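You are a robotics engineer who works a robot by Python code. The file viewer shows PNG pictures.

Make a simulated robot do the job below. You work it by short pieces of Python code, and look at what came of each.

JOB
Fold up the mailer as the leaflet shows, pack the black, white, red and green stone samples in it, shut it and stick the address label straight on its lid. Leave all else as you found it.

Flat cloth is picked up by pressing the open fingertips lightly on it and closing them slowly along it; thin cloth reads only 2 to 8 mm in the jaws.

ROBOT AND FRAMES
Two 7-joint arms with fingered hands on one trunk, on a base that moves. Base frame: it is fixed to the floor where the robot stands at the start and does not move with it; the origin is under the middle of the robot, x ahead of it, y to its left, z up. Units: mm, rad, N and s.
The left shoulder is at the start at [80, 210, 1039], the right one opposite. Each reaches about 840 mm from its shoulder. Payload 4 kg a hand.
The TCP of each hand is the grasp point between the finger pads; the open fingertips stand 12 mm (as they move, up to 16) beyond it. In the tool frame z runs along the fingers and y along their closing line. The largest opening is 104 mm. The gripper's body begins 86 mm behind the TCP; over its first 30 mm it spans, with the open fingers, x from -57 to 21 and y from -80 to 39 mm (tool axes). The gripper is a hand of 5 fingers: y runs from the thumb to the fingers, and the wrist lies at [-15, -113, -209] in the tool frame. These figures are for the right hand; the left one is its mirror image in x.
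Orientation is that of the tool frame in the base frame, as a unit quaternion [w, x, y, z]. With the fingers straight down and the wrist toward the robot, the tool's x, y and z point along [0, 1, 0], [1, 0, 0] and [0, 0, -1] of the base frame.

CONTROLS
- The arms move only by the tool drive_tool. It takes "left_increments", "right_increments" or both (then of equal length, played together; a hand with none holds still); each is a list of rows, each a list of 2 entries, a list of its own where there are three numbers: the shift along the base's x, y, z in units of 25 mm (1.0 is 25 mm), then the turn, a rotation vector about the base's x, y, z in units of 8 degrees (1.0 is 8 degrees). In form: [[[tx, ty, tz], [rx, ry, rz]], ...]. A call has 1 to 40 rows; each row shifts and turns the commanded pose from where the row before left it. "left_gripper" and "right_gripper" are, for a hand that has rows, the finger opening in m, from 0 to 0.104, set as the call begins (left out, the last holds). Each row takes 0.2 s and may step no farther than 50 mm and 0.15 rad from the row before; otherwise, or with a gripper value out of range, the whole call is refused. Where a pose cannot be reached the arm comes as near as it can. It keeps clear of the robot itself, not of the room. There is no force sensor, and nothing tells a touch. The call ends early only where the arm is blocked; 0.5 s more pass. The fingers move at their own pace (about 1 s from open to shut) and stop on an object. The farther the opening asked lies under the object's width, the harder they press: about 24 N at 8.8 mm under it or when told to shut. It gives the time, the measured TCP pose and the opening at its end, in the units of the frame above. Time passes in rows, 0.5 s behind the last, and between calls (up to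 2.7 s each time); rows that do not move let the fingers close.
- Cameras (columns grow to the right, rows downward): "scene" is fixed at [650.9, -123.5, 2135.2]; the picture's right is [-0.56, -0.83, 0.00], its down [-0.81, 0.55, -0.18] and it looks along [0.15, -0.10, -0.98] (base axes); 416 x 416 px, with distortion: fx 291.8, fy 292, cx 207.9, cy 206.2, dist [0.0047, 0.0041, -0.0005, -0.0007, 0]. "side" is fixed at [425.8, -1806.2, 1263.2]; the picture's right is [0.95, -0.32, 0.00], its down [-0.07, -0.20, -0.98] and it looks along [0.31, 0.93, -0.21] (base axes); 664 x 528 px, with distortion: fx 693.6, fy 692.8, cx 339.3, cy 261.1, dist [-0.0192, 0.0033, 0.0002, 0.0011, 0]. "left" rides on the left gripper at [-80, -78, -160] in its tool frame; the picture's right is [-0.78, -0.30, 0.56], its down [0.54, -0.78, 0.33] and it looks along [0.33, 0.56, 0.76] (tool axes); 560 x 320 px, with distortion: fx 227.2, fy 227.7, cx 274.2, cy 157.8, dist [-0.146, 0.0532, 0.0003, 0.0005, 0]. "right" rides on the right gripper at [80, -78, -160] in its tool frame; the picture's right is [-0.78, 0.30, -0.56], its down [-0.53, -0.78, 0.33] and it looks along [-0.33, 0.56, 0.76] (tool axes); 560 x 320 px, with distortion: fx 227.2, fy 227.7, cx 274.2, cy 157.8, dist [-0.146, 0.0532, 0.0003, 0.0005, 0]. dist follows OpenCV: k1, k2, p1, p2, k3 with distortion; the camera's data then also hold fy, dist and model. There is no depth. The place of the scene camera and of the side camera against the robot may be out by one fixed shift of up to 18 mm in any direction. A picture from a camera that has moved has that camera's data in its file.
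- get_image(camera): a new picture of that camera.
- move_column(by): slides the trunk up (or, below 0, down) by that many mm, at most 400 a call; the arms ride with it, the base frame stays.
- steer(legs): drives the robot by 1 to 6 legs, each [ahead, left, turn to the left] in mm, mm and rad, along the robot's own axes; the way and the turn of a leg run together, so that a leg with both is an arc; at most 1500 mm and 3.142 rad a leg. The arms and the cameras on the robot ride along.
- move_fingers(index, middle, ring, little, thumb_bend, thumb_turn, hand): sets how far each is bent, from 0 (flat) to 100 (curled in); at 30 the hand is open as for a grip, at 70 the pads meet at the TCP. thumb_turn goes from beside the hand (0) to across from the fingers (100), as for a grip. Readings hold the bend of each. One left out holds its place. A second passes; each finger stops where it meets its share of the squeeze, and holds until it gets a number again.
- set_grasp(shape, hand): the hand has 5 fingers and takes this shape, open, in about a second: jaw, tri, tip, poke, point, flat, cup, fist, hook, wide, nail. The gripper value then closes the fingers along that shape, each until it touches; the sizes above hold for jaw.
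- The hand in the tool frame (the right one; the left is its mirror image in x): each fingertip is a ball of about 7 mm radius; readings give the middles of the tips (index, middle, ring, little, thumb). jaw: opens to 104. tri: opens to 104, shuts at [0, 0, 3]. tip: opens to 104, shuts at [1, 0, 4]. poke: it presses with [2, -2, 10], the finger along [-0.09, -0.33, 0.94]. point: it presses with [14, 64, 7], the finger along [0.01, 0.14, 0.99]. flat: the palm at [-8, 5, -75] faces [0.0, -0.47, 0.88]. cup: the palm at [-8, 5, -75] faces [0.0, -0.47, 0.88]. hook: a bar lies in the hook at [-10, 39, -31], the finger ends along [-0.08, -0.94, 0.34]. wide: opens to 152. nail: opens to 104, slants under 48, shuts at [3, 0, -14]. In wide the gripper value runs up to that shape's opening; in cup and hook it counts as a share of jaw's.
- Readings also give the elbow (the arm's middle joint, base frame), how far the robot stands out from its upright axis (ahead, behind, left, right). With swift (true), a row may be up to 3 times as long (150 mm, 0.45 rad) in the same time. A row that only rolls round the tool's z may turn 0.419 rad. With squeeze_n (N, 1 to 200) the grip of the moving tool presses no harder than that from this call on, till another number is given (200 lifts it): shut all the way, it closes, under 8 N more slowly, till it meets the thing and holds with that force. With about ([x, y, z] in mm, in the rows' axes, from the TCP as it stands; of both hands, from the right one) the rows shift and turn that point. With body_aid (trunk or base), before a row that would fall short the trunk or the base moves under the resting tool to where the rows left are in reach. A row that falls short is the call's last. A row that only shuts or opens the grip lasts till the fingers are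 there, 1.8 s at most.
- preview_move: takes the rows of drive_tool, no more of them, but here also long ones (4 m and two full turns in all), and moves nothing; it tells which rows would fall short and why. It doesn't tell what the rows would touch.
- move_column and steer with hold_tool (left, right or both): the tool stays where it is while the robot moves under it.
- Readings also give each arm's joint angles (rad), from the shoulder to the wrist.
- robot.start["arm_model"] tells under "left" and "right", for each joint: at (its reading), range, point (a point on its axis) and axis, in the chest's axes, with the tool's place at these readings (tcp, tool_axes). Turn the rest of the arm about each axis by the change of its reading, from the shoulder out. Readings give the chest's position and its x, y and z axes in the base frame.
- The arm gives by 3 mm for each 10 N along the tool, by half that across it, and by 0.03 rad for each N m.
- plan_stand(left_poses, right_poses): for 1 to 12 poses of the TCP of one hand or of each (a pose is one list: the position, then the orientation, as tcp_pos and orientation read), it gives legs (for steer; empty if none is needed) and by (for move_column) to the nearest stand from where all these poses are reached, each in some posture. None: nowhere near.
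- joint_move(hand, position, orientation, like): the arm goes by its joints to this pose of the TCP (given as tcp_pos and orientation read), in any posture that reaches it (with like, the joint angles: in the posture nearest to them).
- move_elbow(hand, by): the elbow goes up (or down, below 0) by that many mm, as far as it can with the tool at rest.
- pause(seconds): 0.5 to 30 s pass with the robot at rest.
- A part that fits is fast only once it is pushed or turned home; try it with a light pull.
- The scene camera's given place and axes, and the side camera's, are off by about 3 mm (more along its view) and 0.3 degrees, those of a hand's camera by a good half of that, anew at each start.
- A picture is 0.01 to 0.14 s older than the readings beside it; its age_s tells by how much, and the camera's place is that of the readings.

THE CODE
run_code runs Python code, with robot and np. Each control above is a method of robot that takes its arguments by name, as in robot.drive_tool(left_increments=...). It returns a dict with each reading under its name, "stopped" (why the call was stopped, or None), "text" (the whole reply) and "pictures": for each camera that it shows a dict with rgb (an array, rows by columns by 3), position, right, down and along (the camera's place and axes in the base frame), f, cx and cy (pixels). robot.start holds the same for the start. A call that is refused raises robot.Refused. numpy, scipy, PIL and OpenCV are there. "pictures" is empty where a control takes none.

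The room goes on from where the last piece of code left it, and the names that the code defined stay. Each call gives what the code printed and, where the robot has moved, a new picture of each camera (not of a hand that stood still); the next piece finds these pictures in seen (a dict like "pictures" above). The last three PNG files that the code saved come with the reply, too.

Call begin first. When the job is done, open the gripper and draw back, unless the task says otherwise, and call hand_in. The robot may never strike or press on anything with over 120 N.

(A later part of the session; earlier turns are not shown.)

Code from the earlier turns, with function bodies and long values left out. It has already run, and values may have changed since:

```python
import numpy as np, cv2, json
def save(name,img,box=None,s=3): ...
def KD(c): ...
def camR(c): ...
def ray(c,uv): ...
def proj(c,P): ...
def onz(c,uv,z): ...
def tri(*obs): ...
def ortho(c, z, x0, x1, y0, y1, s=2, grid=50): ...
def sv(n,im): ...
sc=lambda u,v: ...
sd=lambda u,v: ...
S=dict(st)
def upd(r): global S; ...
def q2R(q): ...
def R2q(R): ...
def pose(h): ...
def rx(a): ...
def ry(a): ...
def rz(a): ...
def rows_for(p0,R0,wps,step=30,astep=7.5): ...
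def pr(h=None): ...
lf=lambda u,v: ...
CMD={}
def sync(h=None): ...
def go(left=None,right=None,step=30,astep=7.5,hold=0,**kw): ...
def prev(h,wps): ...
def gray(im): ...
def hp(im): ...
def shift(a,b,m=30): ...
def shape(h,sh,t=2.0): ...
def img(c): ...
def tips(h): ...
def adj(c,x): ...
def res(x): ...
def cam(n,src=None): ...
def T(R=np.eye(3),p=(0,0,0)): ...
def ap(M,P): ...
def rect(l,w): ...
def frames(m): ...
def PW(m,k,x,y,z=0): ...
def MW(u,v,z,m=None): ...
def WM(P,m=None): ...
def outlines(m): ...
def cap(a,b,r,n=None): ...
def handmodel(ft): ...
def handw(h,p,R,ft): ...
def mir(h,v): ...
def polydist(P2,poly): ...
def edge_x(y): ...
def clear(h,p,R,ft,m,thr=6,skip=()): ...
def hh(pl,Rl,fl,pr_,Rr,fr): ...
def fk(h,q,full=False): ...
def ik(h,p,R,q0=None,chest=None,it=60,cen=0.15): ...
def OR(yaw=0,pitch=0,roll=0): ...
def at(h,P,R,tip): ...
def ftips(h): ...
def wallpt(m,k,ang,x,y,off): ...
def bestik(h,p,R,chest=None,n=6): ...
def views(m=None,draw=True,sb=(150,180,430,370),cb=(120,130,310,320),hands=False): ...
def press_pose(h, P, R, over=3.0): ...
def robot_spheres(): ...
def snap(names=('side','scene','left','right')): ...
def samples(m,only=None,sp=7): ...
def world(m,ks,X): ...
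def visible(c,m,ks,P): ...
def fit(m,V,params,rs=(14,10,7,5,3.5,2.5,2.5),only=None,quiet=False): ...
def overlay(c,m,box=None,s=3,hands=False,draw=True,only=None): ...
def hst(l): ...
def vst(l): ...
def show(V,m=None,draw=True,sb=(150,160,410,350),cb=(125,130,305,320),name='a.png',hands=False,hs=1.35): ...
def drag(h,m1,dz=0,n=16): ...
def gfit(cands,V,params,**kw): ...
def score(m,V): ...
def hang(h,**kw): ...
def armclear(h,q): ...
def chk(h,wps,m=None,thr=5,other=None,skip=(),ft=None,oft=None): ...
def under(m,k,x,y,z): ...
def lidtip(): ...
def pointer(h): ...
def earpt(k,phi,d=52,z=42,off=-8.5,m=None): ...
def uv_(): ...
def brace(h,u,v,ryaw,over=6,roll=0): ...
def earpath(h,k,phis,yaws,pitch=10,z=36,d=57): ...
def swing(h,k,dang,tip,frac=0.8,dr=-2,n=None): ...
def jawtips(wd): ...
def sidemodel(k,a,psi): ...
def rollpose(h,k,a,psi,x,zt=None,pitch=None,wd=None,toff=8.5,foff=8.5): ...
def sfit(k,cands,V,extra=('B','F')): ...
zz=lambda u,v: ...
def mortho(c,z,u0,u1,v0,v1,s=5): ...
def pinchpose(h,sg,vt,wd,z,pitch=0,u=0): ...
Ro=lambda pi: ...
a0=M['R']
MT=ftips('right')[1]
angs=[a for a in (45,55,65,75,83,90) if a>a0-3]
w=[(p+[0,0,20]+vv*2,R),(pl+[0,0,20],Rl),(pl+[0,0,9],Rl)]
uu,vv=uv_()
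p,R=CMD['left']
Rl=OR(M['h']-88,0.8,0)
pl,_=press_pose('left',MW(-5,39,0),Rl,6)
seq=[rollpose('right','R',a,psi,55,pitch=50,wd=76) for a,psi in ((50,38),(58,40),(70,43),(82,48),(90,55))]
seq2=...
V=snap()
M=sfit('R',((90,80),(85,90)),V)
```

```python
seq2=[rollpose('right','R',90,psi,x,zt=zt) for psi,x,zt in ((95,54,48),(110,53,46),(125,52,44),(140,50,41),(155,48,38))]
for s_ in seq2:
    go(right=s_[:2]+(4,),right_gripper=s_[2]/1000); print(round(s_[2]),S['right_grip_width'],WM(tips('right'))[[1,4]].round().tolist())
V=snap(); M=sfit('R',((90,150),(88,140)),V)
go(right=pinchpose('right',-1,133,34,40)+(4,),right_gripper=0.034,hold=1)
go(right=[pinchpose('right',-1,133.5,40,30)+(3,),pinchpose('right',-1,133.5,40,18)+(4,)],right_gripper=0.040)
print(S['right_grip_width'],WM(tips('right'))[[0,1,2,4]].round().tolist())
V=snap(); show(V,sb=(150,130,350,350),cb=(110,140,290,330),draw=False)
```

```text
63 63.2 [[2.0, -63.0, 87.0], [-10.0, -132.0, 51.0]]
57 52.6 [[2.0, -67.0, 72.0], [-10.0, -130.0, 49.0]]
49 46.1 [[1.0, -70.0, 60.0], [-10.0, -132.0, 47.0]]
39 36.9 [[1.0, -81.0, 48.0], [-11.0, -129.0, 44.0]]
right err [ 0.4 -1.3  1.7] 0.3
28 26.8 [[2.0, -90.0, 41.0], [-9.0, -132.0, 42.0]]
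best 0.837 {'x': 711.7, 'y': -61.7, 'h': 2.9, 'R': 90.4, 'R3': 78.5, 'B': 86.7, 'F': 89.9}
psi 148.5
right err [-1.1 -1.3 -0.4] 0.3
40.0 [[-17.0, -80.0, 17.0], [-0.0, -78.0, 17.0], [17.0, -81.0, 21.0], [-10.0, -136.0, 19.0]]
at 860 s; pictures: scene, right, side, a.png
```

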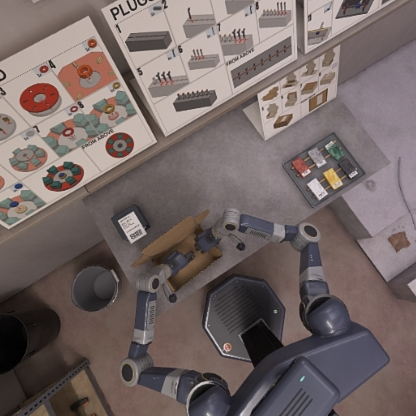

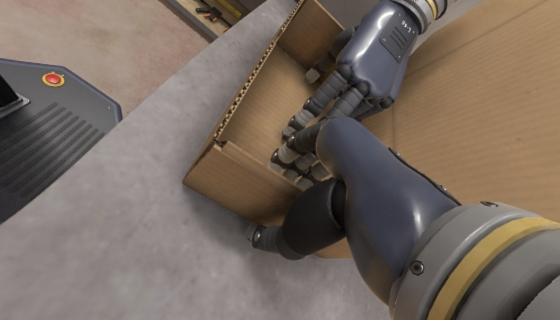

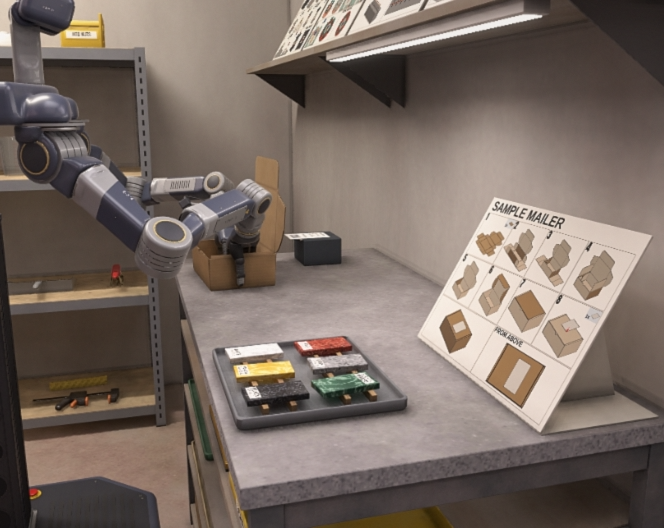

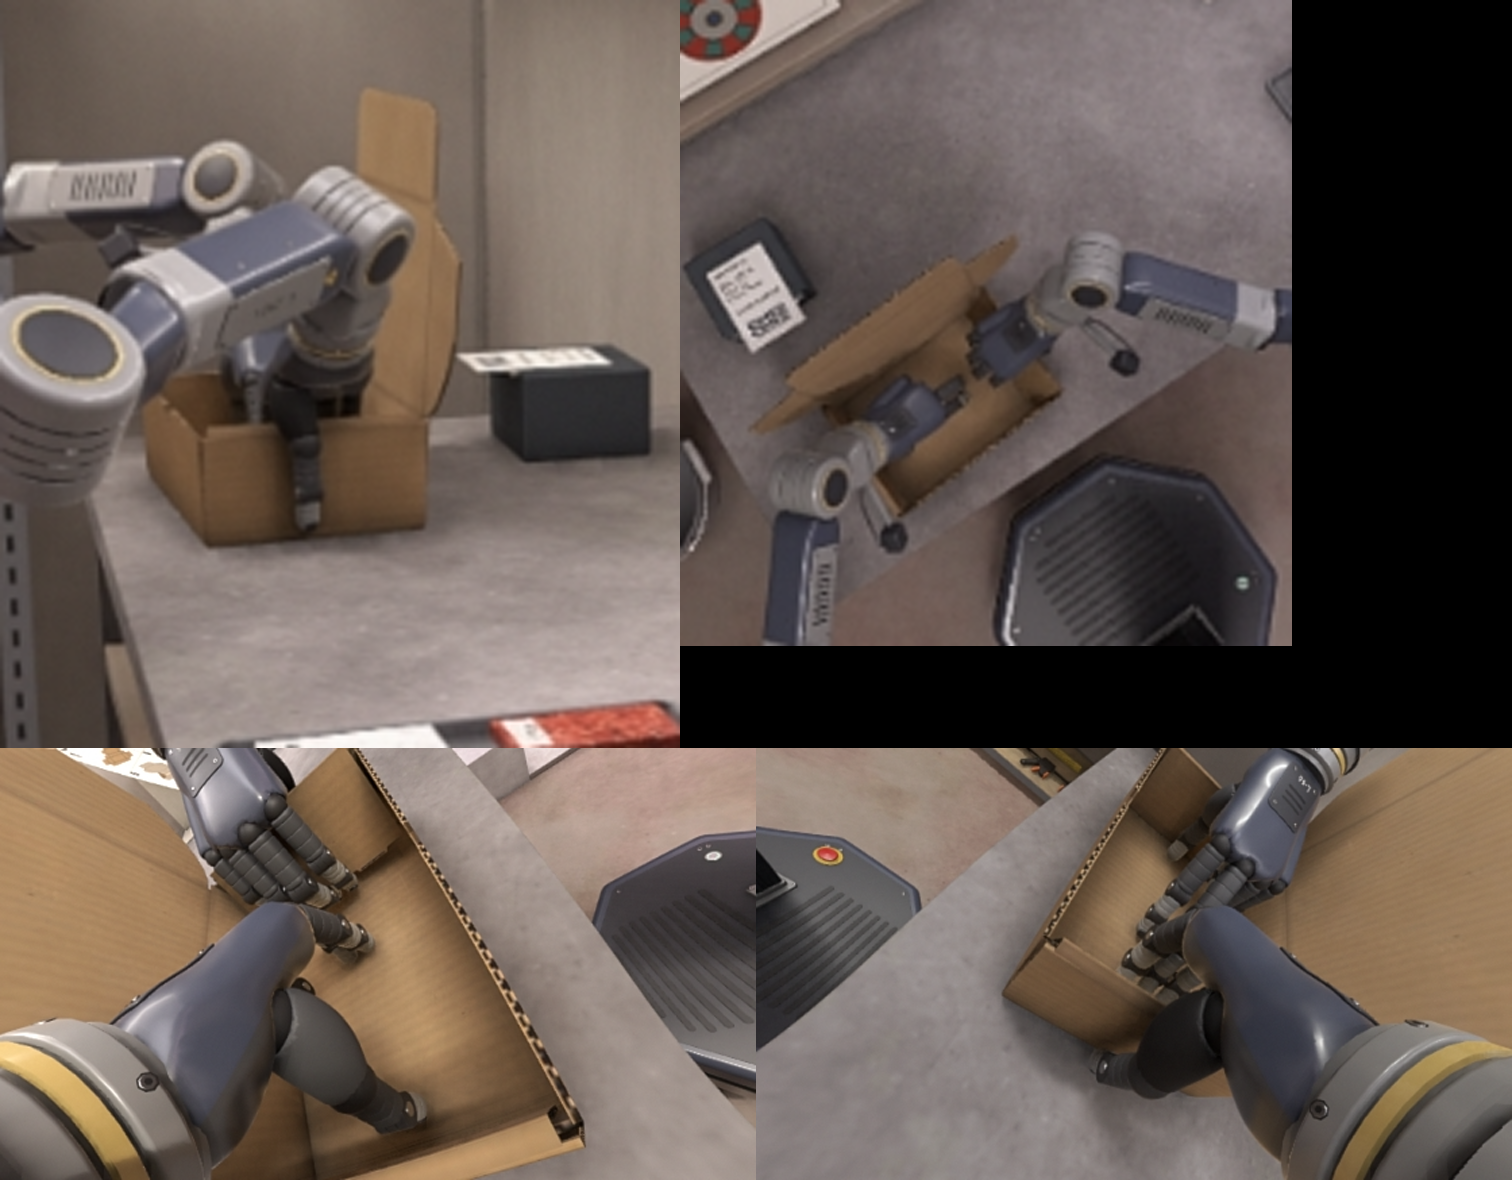

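```python
for wd,z in ((30,18),(20,19),(9,20)):
    go(right=pinchpose('right',-1,132,max(wd,10),z)+(4,),right_gripper=wd/1000,hold=1); print(wd,S['right_grip_width'],WM(tips('right'))[[0,1,2,4]].round().tolist())
go(right=CMD['right'],right_gripper=0.0,hold=3); print(S['right_grip_width'])
c1=img('left')
go(right=CMD['right'],right_gripper=0.05,hold=5)
p,R=CMD['right']; go(right=[(p+[0,0,95],R),(p+[-20,-40,130],R)],step=12); upd(robot.pause(seconds=2))
V=snap(); M=sfit('R',((90,180),),V)
sv('a.png',hst([overlay(c1,M,(150,0,350,150),4,draw=False),overlay(V['left'],M,(150,0,350,150),4,draw=False)]))
```

```text
30 29.2 [[-16.0, -88.0, 18.0], [1.0, -87.0, 18.0], [18.0, -89.0, 21.0], [-10.0, -131.0, 18.0]]
20 21.9 [[-17.0, -98.0, 19.0], [0.0, -98.0, 19.0], [17.0, -99.0, 23.0], [-10.0, -132.0, 19.0]]
right err [ 0.1 -0.1 -1.6] 0.4
9 14.6 [[-16.0, -107.0, 18.0], [1.0, -107.0, 18.0], [17.0, -106.0, 22.0], [-9.0, -131.0, 21.0]]
right err [ 0.2 -0.9 -2.2] 0.4
11.9
right err [-0.2  0.6  1.6] 0.5
best 0.789 {'x': 712.6, 'y': -64.0, 'h': 3.2, 'R': 85.1, 'R3': 90.1, 'B': 87.0, 'F': 89.6}
psi 180.1
at 877 s; pictures: scene, right, side, a.png
```

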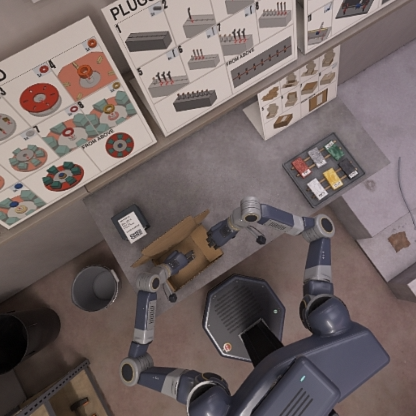

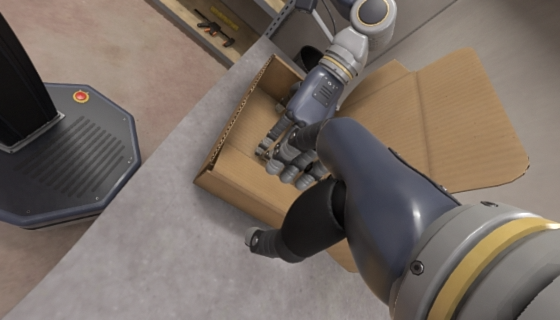

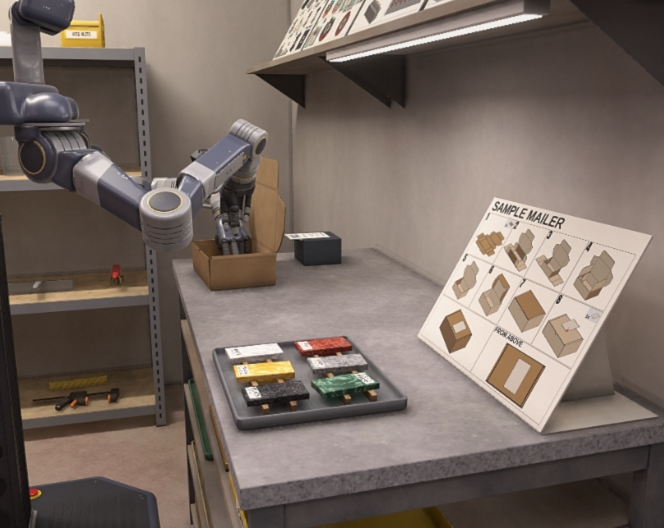

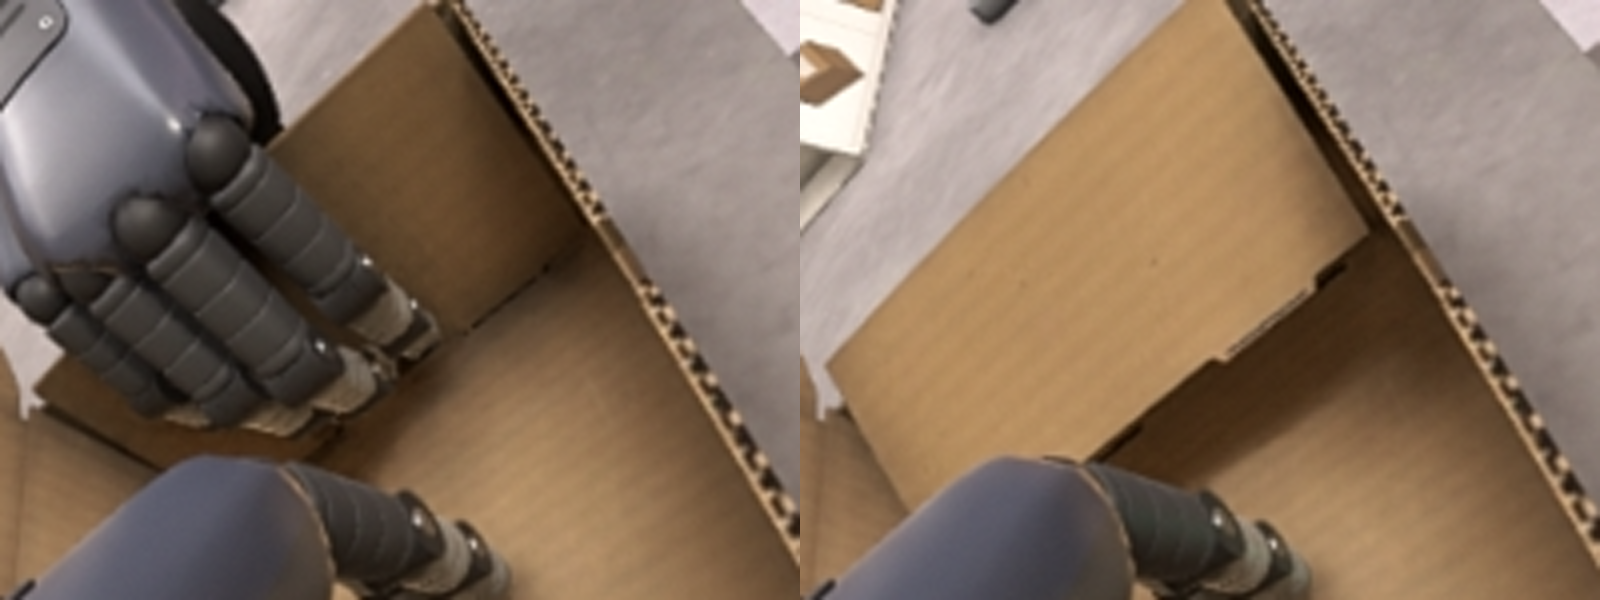

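```python
M=sfit('R',((86,150),(84,145),(86,158)),V); print(WM(PW(M,'R3',76,0)),WM(PW(M,'R',78,0)))
show(V,sb=(150,130,350,350),cb=(110,140,290,330),hands=True)
sv('b.png',hst([mortho(c1,2.5,-20,90,-140,-70,8),mortho(V['left'],2.5,-20,90,-140,-70,8)]))
sv('b.png',hst([mortho(c1,2.5,-90,90,-140,-70,5),mortho(V['left'],2.5,-90,90,-140,-70,5)]))
```

```text
best 0.818 {'x': 712.5, 'y': -63.9, 'h': 3.3, 'R': 84.7, 'R3': 55.5, 'B': 87.0, 'F': 90.4}
psi 128.0
[ -0.  -61.1  40.8] [  -0.  -130.2   78.7]
at 877 s; pictures: a.png, b.png
```

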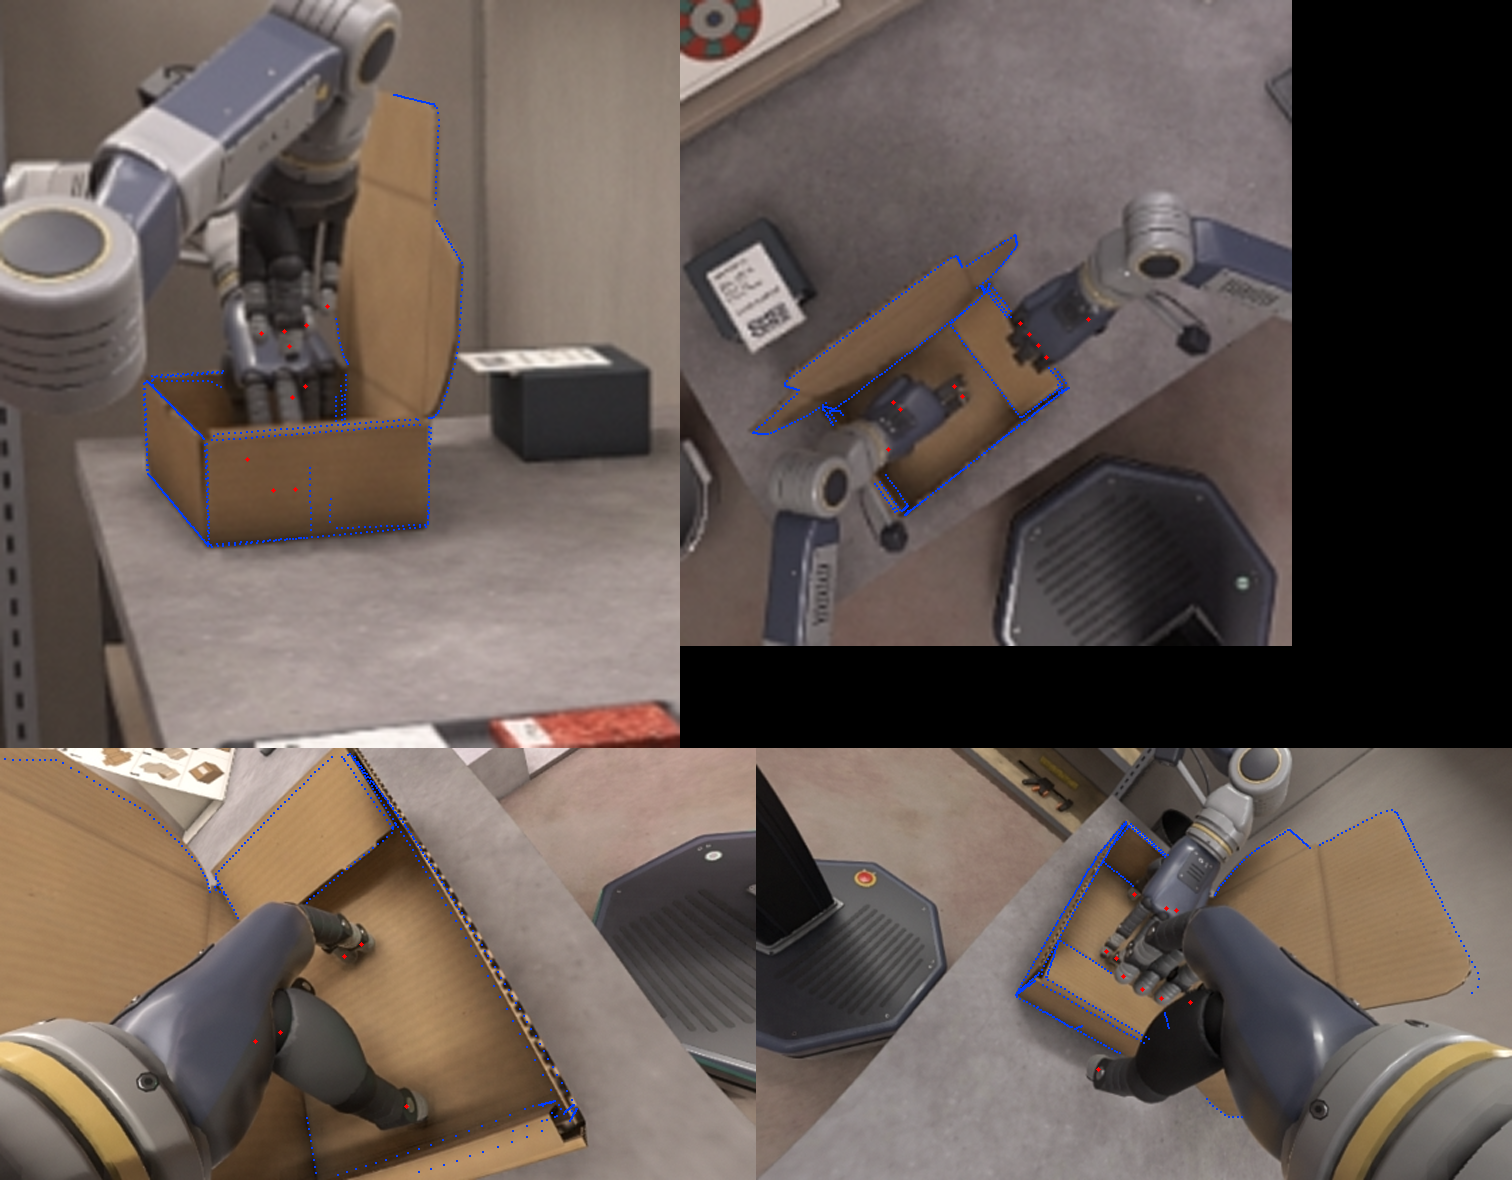

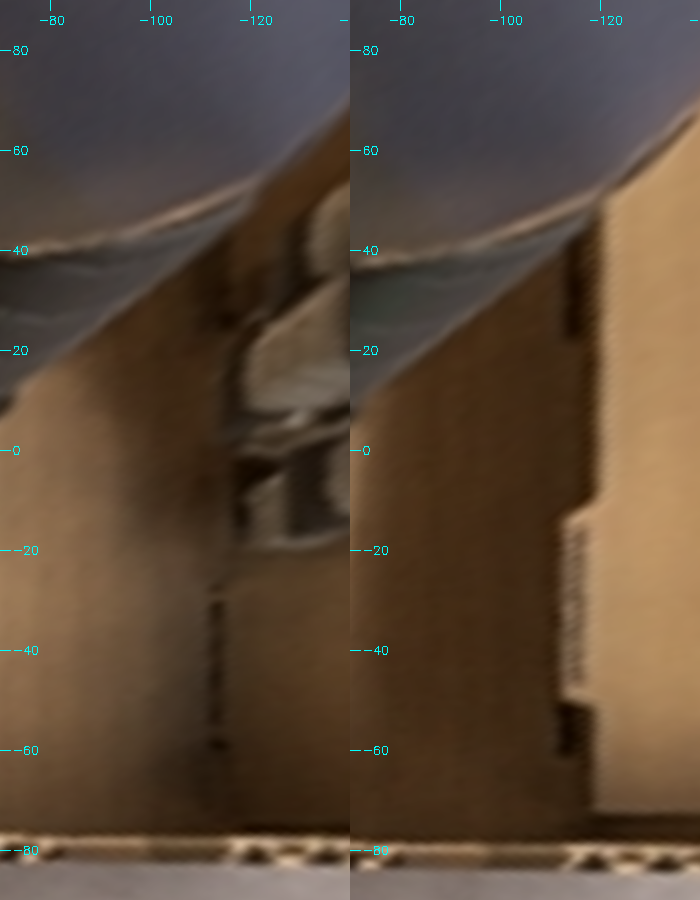

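```python
s0=rollpose('right','R',86,118,52,zt=44,toff=11); print(s0[2],s0[4])
go(right=[(s0[0]+[0,0,70],s0[1])],right_gripper=s0[2]/1000,step=12); sync('right'); go(right=s0[:2],step=7)
seq2=[rollpose('right','R',90,psi,x,zt=zt) for psi,x,zt in ((128,52,44),(140,50,41),(155,48,38),(167,45,38),(179,43,37))]
for s_ in seq2:
    go(right=s_[:2]+(4,),right_gripper=s_[2]/1000); print(round(s_[2]),S['right_grip_width'],WM(tips('right'))[[1,4]].round(1).tolist())
go(right=CMD['right'],right_gripper=0.0,hold=5); print(S['right_grip_width'],WM(tips('right'))[[0,1,2,4]].round(1).tolist())
c1=img('left')
go(right=pinchpose('right',-1,133,34,40)+(4,),right_gripper=0.034,hold=1)
c2=img('left')
sv('a.png',hst([overlay(c,M,(190,20,330,130),5,draw=False) for c in (c1,c2)]))
```

```text
55.06172552727442 20.99225069697657
47 48.7 [[-0.1, -70.9, 56.9], [-11.3, -134.5, 45.8]]
right err [-0.9  1.3  0.5] 0.5
39 27.9 [[-0.6, -82.8, 48.9], [-11.1, -126.1, 43.7]]
28 27.0 [[0.1, -88.6, 41.5], [-10.4, -133.0, 39.9]]
right err [0.6 0.7 1.4] 0.5
19 18.2 [[1.6, -97.7, 39.9], [-10.2, -125.0, 43.6]]
right err [0.5 2.  1. ] 0.9
10 14.0 [[0.9, -101.8, 38.4], [-10.4, -124.1, 41.5]]
right err [-0.4  0.9  1.4] 0.9
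12.0 [[-15.5, -104.8, 37.4], [0.5, -104.6, 38.4], [16.9, -105.1, 41.0], [-10.8, -123.5, 42.6]]
right err [-0.8 -1.2  1.6] 0.7
at 895 s; pictures: scene, right, side, a.png
```

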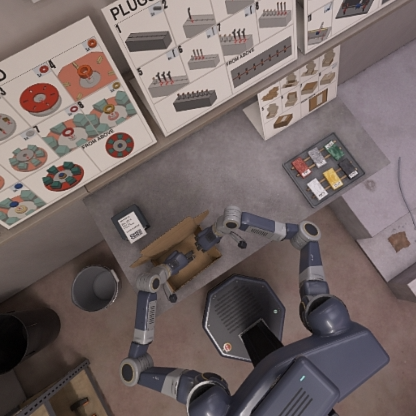

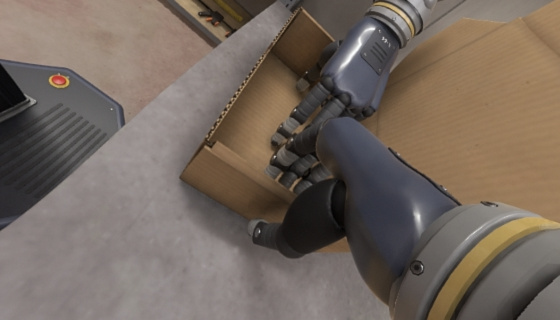

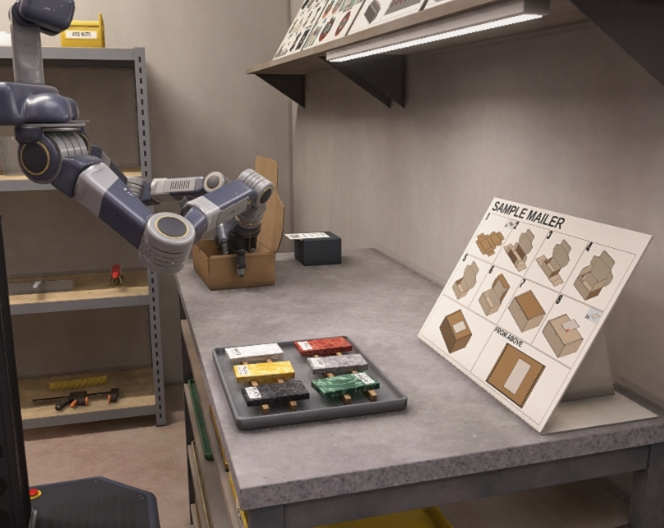

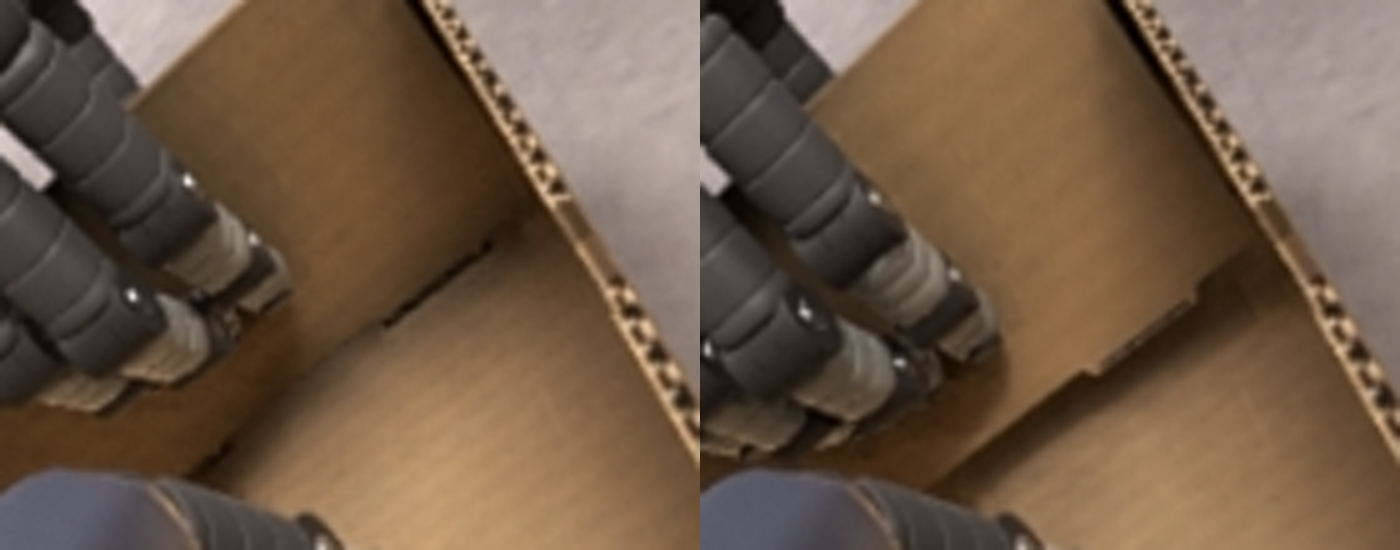

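```python
V=snap(); M=sfit('R',((88,150),(88,158)),V)
go(right=[pinchpose('right',-1,134,40,30)+(3,),pinchpose('right',-1,134,40,15)+(4,)],right_gripper=0.040)
print(S['right_grip_width'],WM(tips('right'))[[0,1,2,4]].round(1).tolist())
for wd,z in ((30,15),(20,15.5),(9,16)):
    go(right=pinchpose('right',-1,132,max(wd,10),z)+(4,),right_gripper=wd/1000,hold=1); print(wd,S['right_grip_width'],WM(tips('right'))[[0,1,2,4]].round(1).tolist())
go(right=CMD['right'],right_gripper=0.0,squeeze_n=200,hold=8); print(S['right_grip_width'],WM(tips('right'))[[0,1,2,4]].round(1).tolist(),S['right_bend'])
V=snap(); M=sfit('R',((90,180),),V)
sv('a.png',hst([overlay(V['left'],M,(190,20,330,130),5,draw=False),overlay(V['right'],M,(160,90,320,260),4,draw=False)]))
```

```text
best 0.823 {'x': 711.9, 'y': -58.9, 'h': 2.3, 'R': 88.6, 'R3': 84.3, 'B': 86.9, 'F': 89.9}
psi 163.3
40.0 [[-15.9, -80.6, 15.4], [1.4, -80.6, 14.5], [18.2, -79.7, 19.1], [-8.8, -135.4, 16.3]]
30 27.1 [[-15.2, -90.9, 14.6], [2.1, -89.4, 14.2], [19.1, -90.5, 18.4], [-9.1, -130.9, 15.6]]
right err [-0.4 -0.6  2.1] 0.6
20 16.0 [[-16.8, -100.3, 16.9], [0.8, -99.0, 16.8], [17.8, -98.9, 20.8], [-10.6, -129.1, 18.4]]
right err [0.6 2.2 1. ] 0.7
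9 12.8 [[-15.1, -105.2, 17.2], [2.5, -104.9, 17.6], [18.6, -104.7, 21.7], [-9.5, -127.0, 19.2]]
right err [0.7 1.9 1. ] 0.6
9.3 [[-15.5, -107.5, 17.6], [1.2, -105.5, 17.5], [17.1, -105.7, 21.3], [-10.4, -124.5, 19.6]] [67.0, 67.0, 67.0, 69.0, 68.0, 100.0]
best 0.839 {'x': 712.0, 'y': -56.6, 'h': 2.1, 'R': 90.6, 'R3': 90.4, 'B': 86.9, 'F': 89.5}
psi 180.4
at 910 s; pictures: scene, right, side, a.png
```

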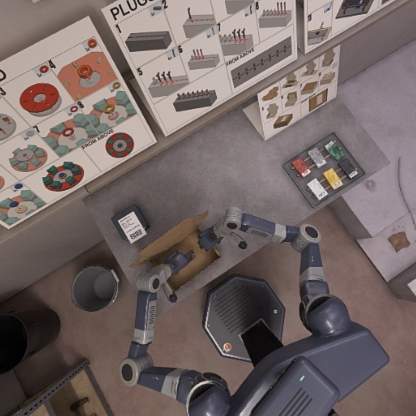

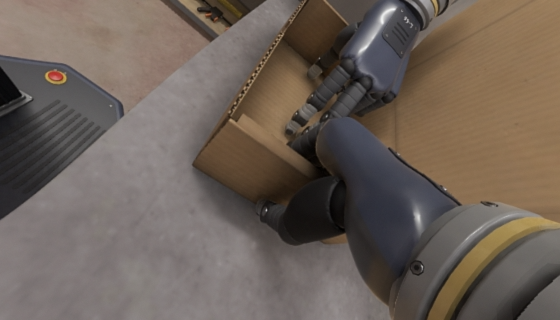

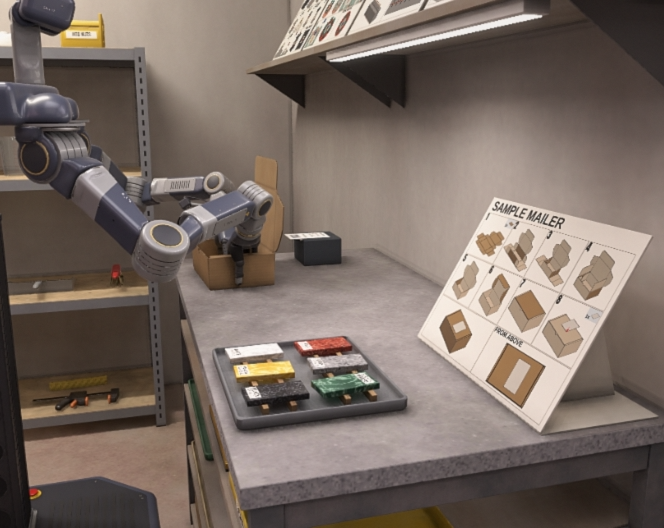

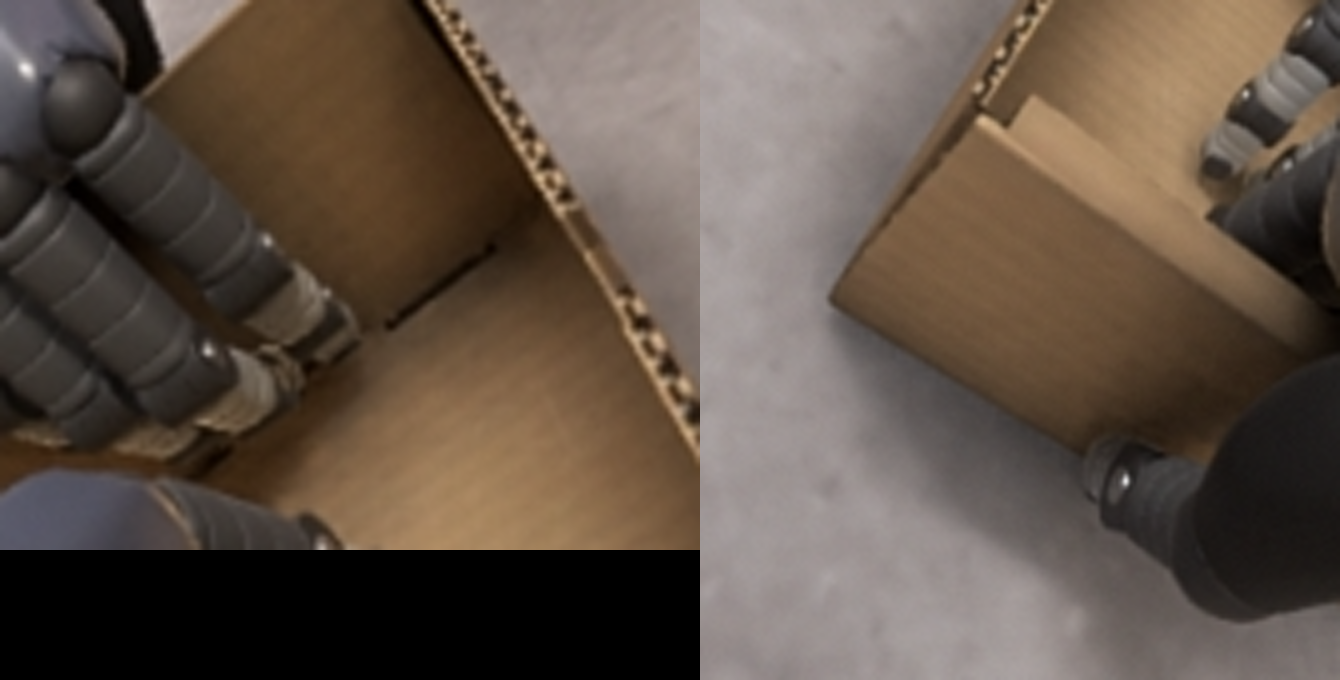

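```python
p,R=CMD['right']; uu,vv=uv_()
go(right=[(p+[0,0,-3]-vv*1.5,R,3)],hold=4); print(S['right_grip_width'],WM(tips('right'))[[0,1,2,4]].round(1).tolist())
c0=img('left')
go(right=pinchpose('right',-1,134,30,16)+(5,),right_gripper=0.03,squeeze_n=24,hold=5); print(S['right_grip_width'],WM(tips('right'))[[0,1,2,4]].round(1).tolist())
c1=img('left')
sv('a.png',hst([overlay(c,M,(190,20,330,130),5,draw=False) for c in (c0,c1)]))
```

```text
right err [1.3 2.8 3. ] 0.6
7.5 [[-16.4, -110.8, 15.2], [1.2, -108.6, 16.0], [17.9, -108.7, 20.4], [-9.9, -128.1, 17.5]]
30.6 [[-16.6, -88.8, 16.0], [1.1, -87.3, 16.2], [16.0, -88.8, 19.0], [-10.5, -134.0, 16.2]]
at 916 s; pictures: scene, right, side, a.png
```

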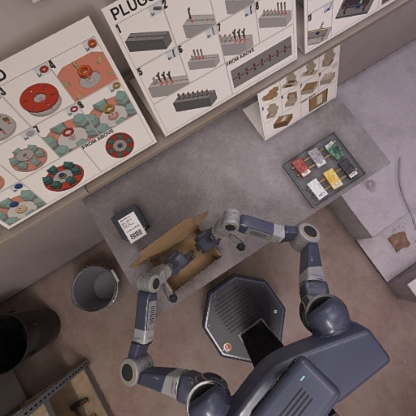

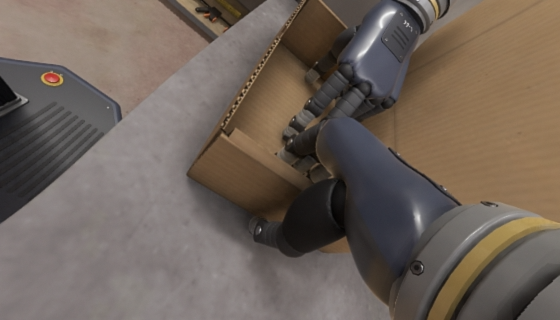

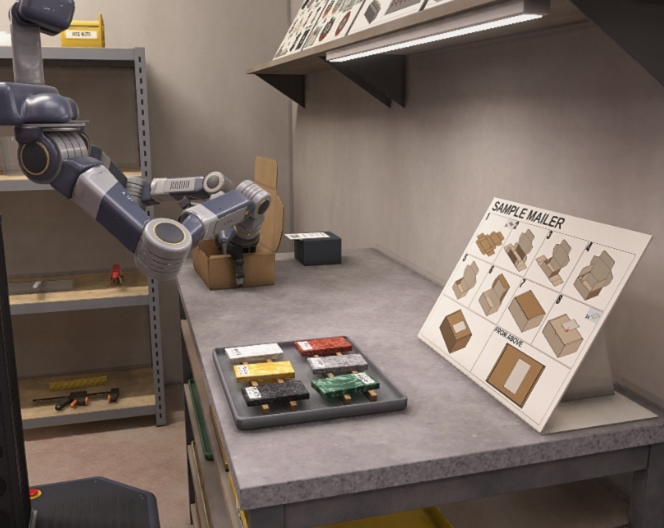

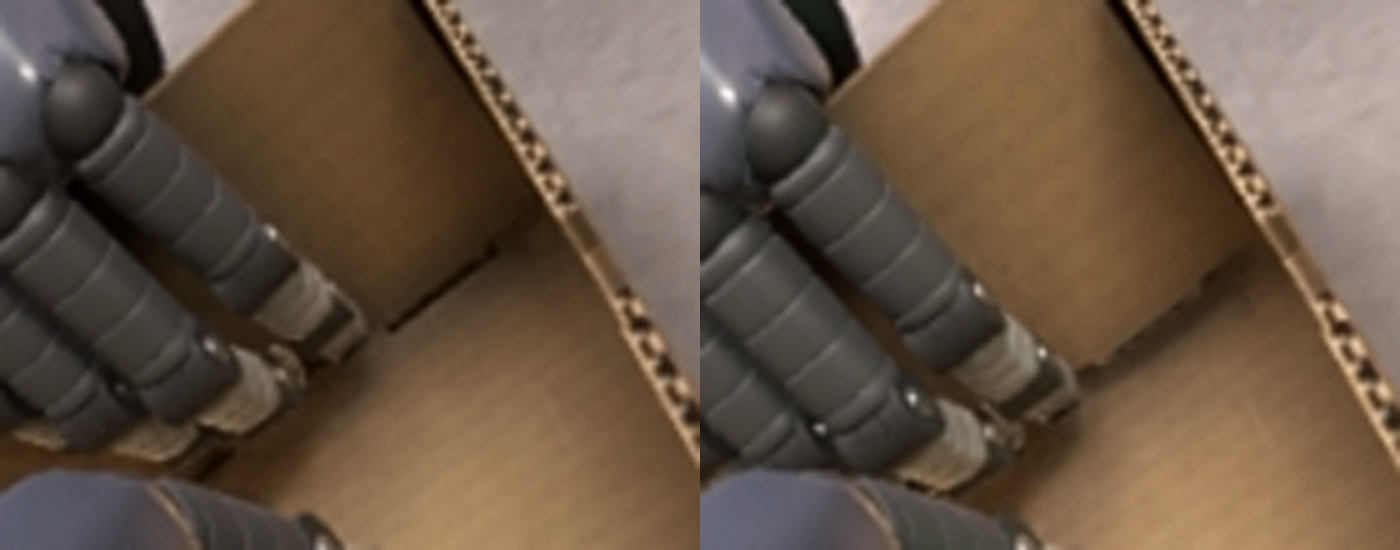

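```python
for wd,z in ((20,16),(9,16)):
    go(right=pinchpose('right',-1,131,max(wd,10),z)+(4,),right_gripper=wd/1000,hold=1)
go(right=CMD['right'],right_gripper=0.0,hold=4); print(S['right_grip_width'],WM(tips('right'))[[0,1,2,4]].round(1).tolist())
p,R=CMD['left']; go(left=[(p+[0,0,12],R),(p+[0,0,105]-vv*4,R)],step=10); shape('left','jaw',1.0)
V=snap(); M=sfit('R',((90,180),),V)
pp=pinchpose('left',1,146,40,40)
go(left=[(pp[0]+[0,0,65],pp[1])],left_gripper=0.04,step=12,hold=3); sync('left'); go(left=[pp,pinchpose('left',1,146,40,20)],step=8)
V=snap(); M=sfit('R',((90,180),),V); print(WM(tips('left'))[[0,1,2,4]].round(1).tolist())
sv('a.png',vst([overlay(V['left'],M,None,2.2,draw=False)[:,::-1].copy(),overlay(V['right'],M,None,2.2,draw=False)]))
```

```text
right err [ 1.5  1.4 -0.7] 0.5
right err [ 1.4  1.6 -0.2] 0.7
7.8 [[-14.3, -107.1, 15.1], [3.1, -107.7, 16.7], [19.3, -107.1, 18.4], [-8.1, -125.8, 17.7]]
left err [ 1.7  0.  -0.1] 0.3
best 0.825 {'x': 716.2, 'y': -56.7, 'h': 0.1, 'R': 91.9, 'R3': 90.2, 'B': 87.1, 'F': 90.1}
psi 180.2
left err [-1.5  0.9  1. ] 0.4
best 0.845 {'x': 719.5, 'y': -57.0, 'h': -1.0, 'R': 91.9, 'R3': 89.6, 'B': 87.1, 'F': 89.6}
psi 179.6
[[-22.8, 93.0, 20.0], [-5.5, 93.1, 20.5], [10.6, 91.4, 24.5], [-17.9, 148.3, 21.1]]
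at 935 s; pictures: scene, right, left, side, a.png
```

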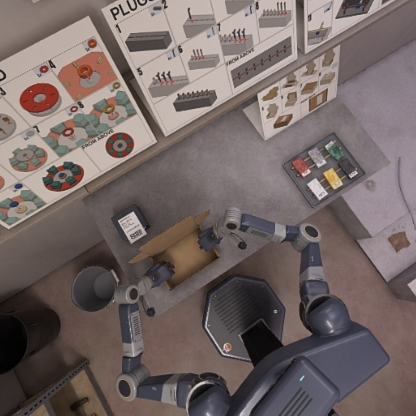

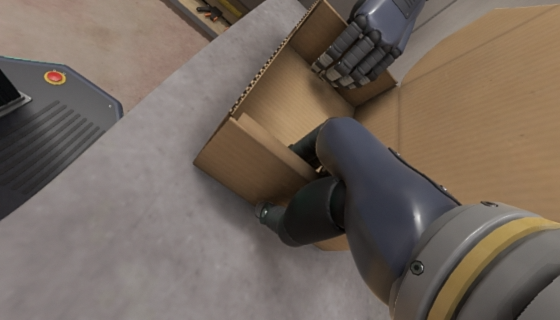

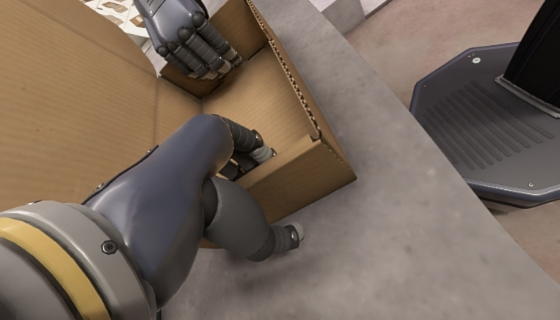

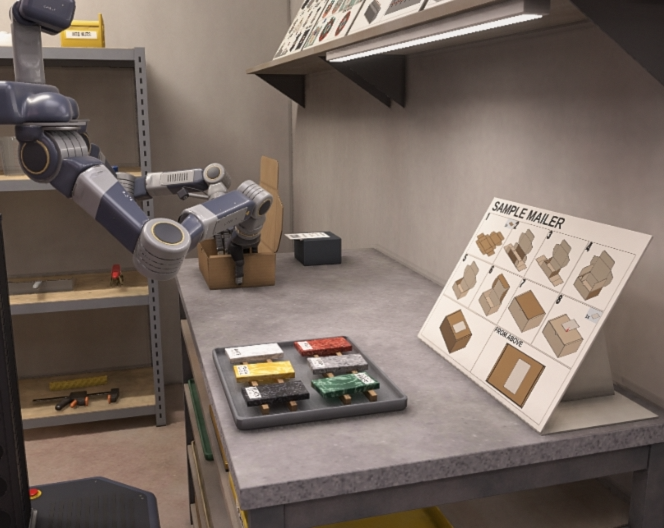

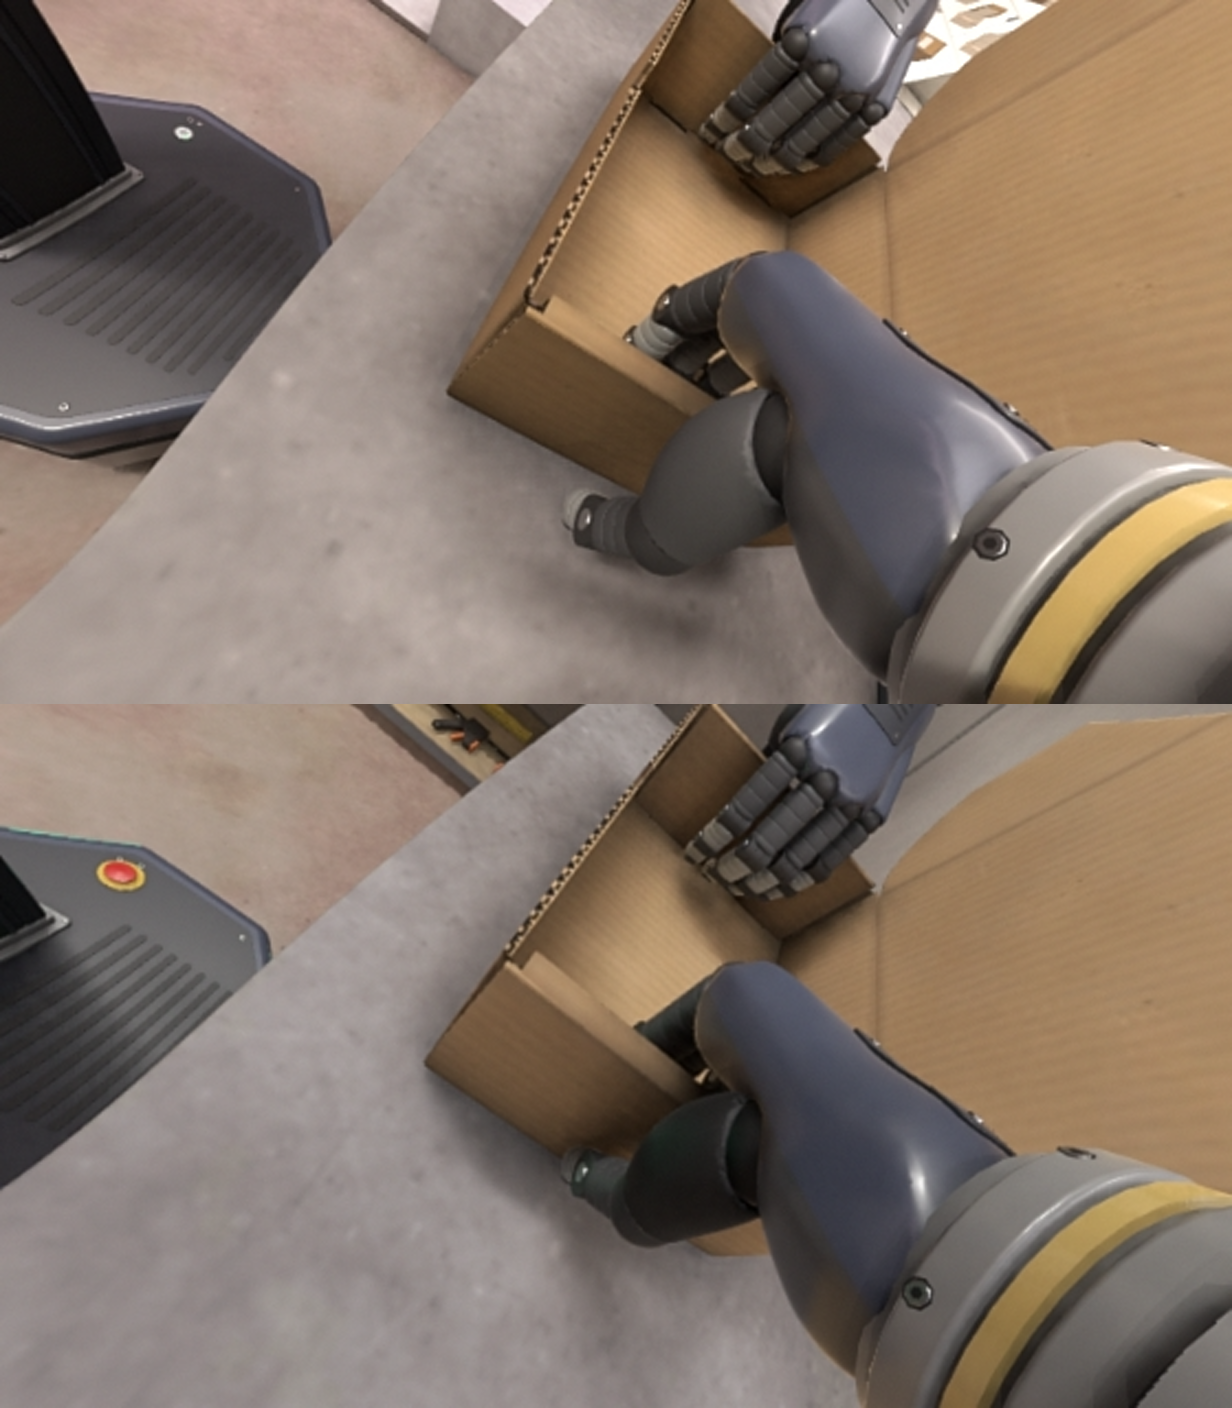

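```python
def zc(c,P,w=30,s=12,flip=False):
    q=proj(c,np.array([P]))[0].round().astype(int); x0=max(q[0]-w,0); y0=max(q[1]-w,0)
    im=overlay(c,M,(x0,y0,x0+2*w,y0+2*w),s,draw=False)
    return im[:,::-1].copy() if flip else im
sv('a.png',vst([hst([zc(V['left'],MW(-68,120,78),flip=True),zc(V['right'],MW(-68,-120,78))]),hst([zc(V['right'],MW(-45,116,25)),zc(V['left'],MW(-45,-116,25),flip=True)])]))
```

```text
at 935 s; pictures: a.png
```

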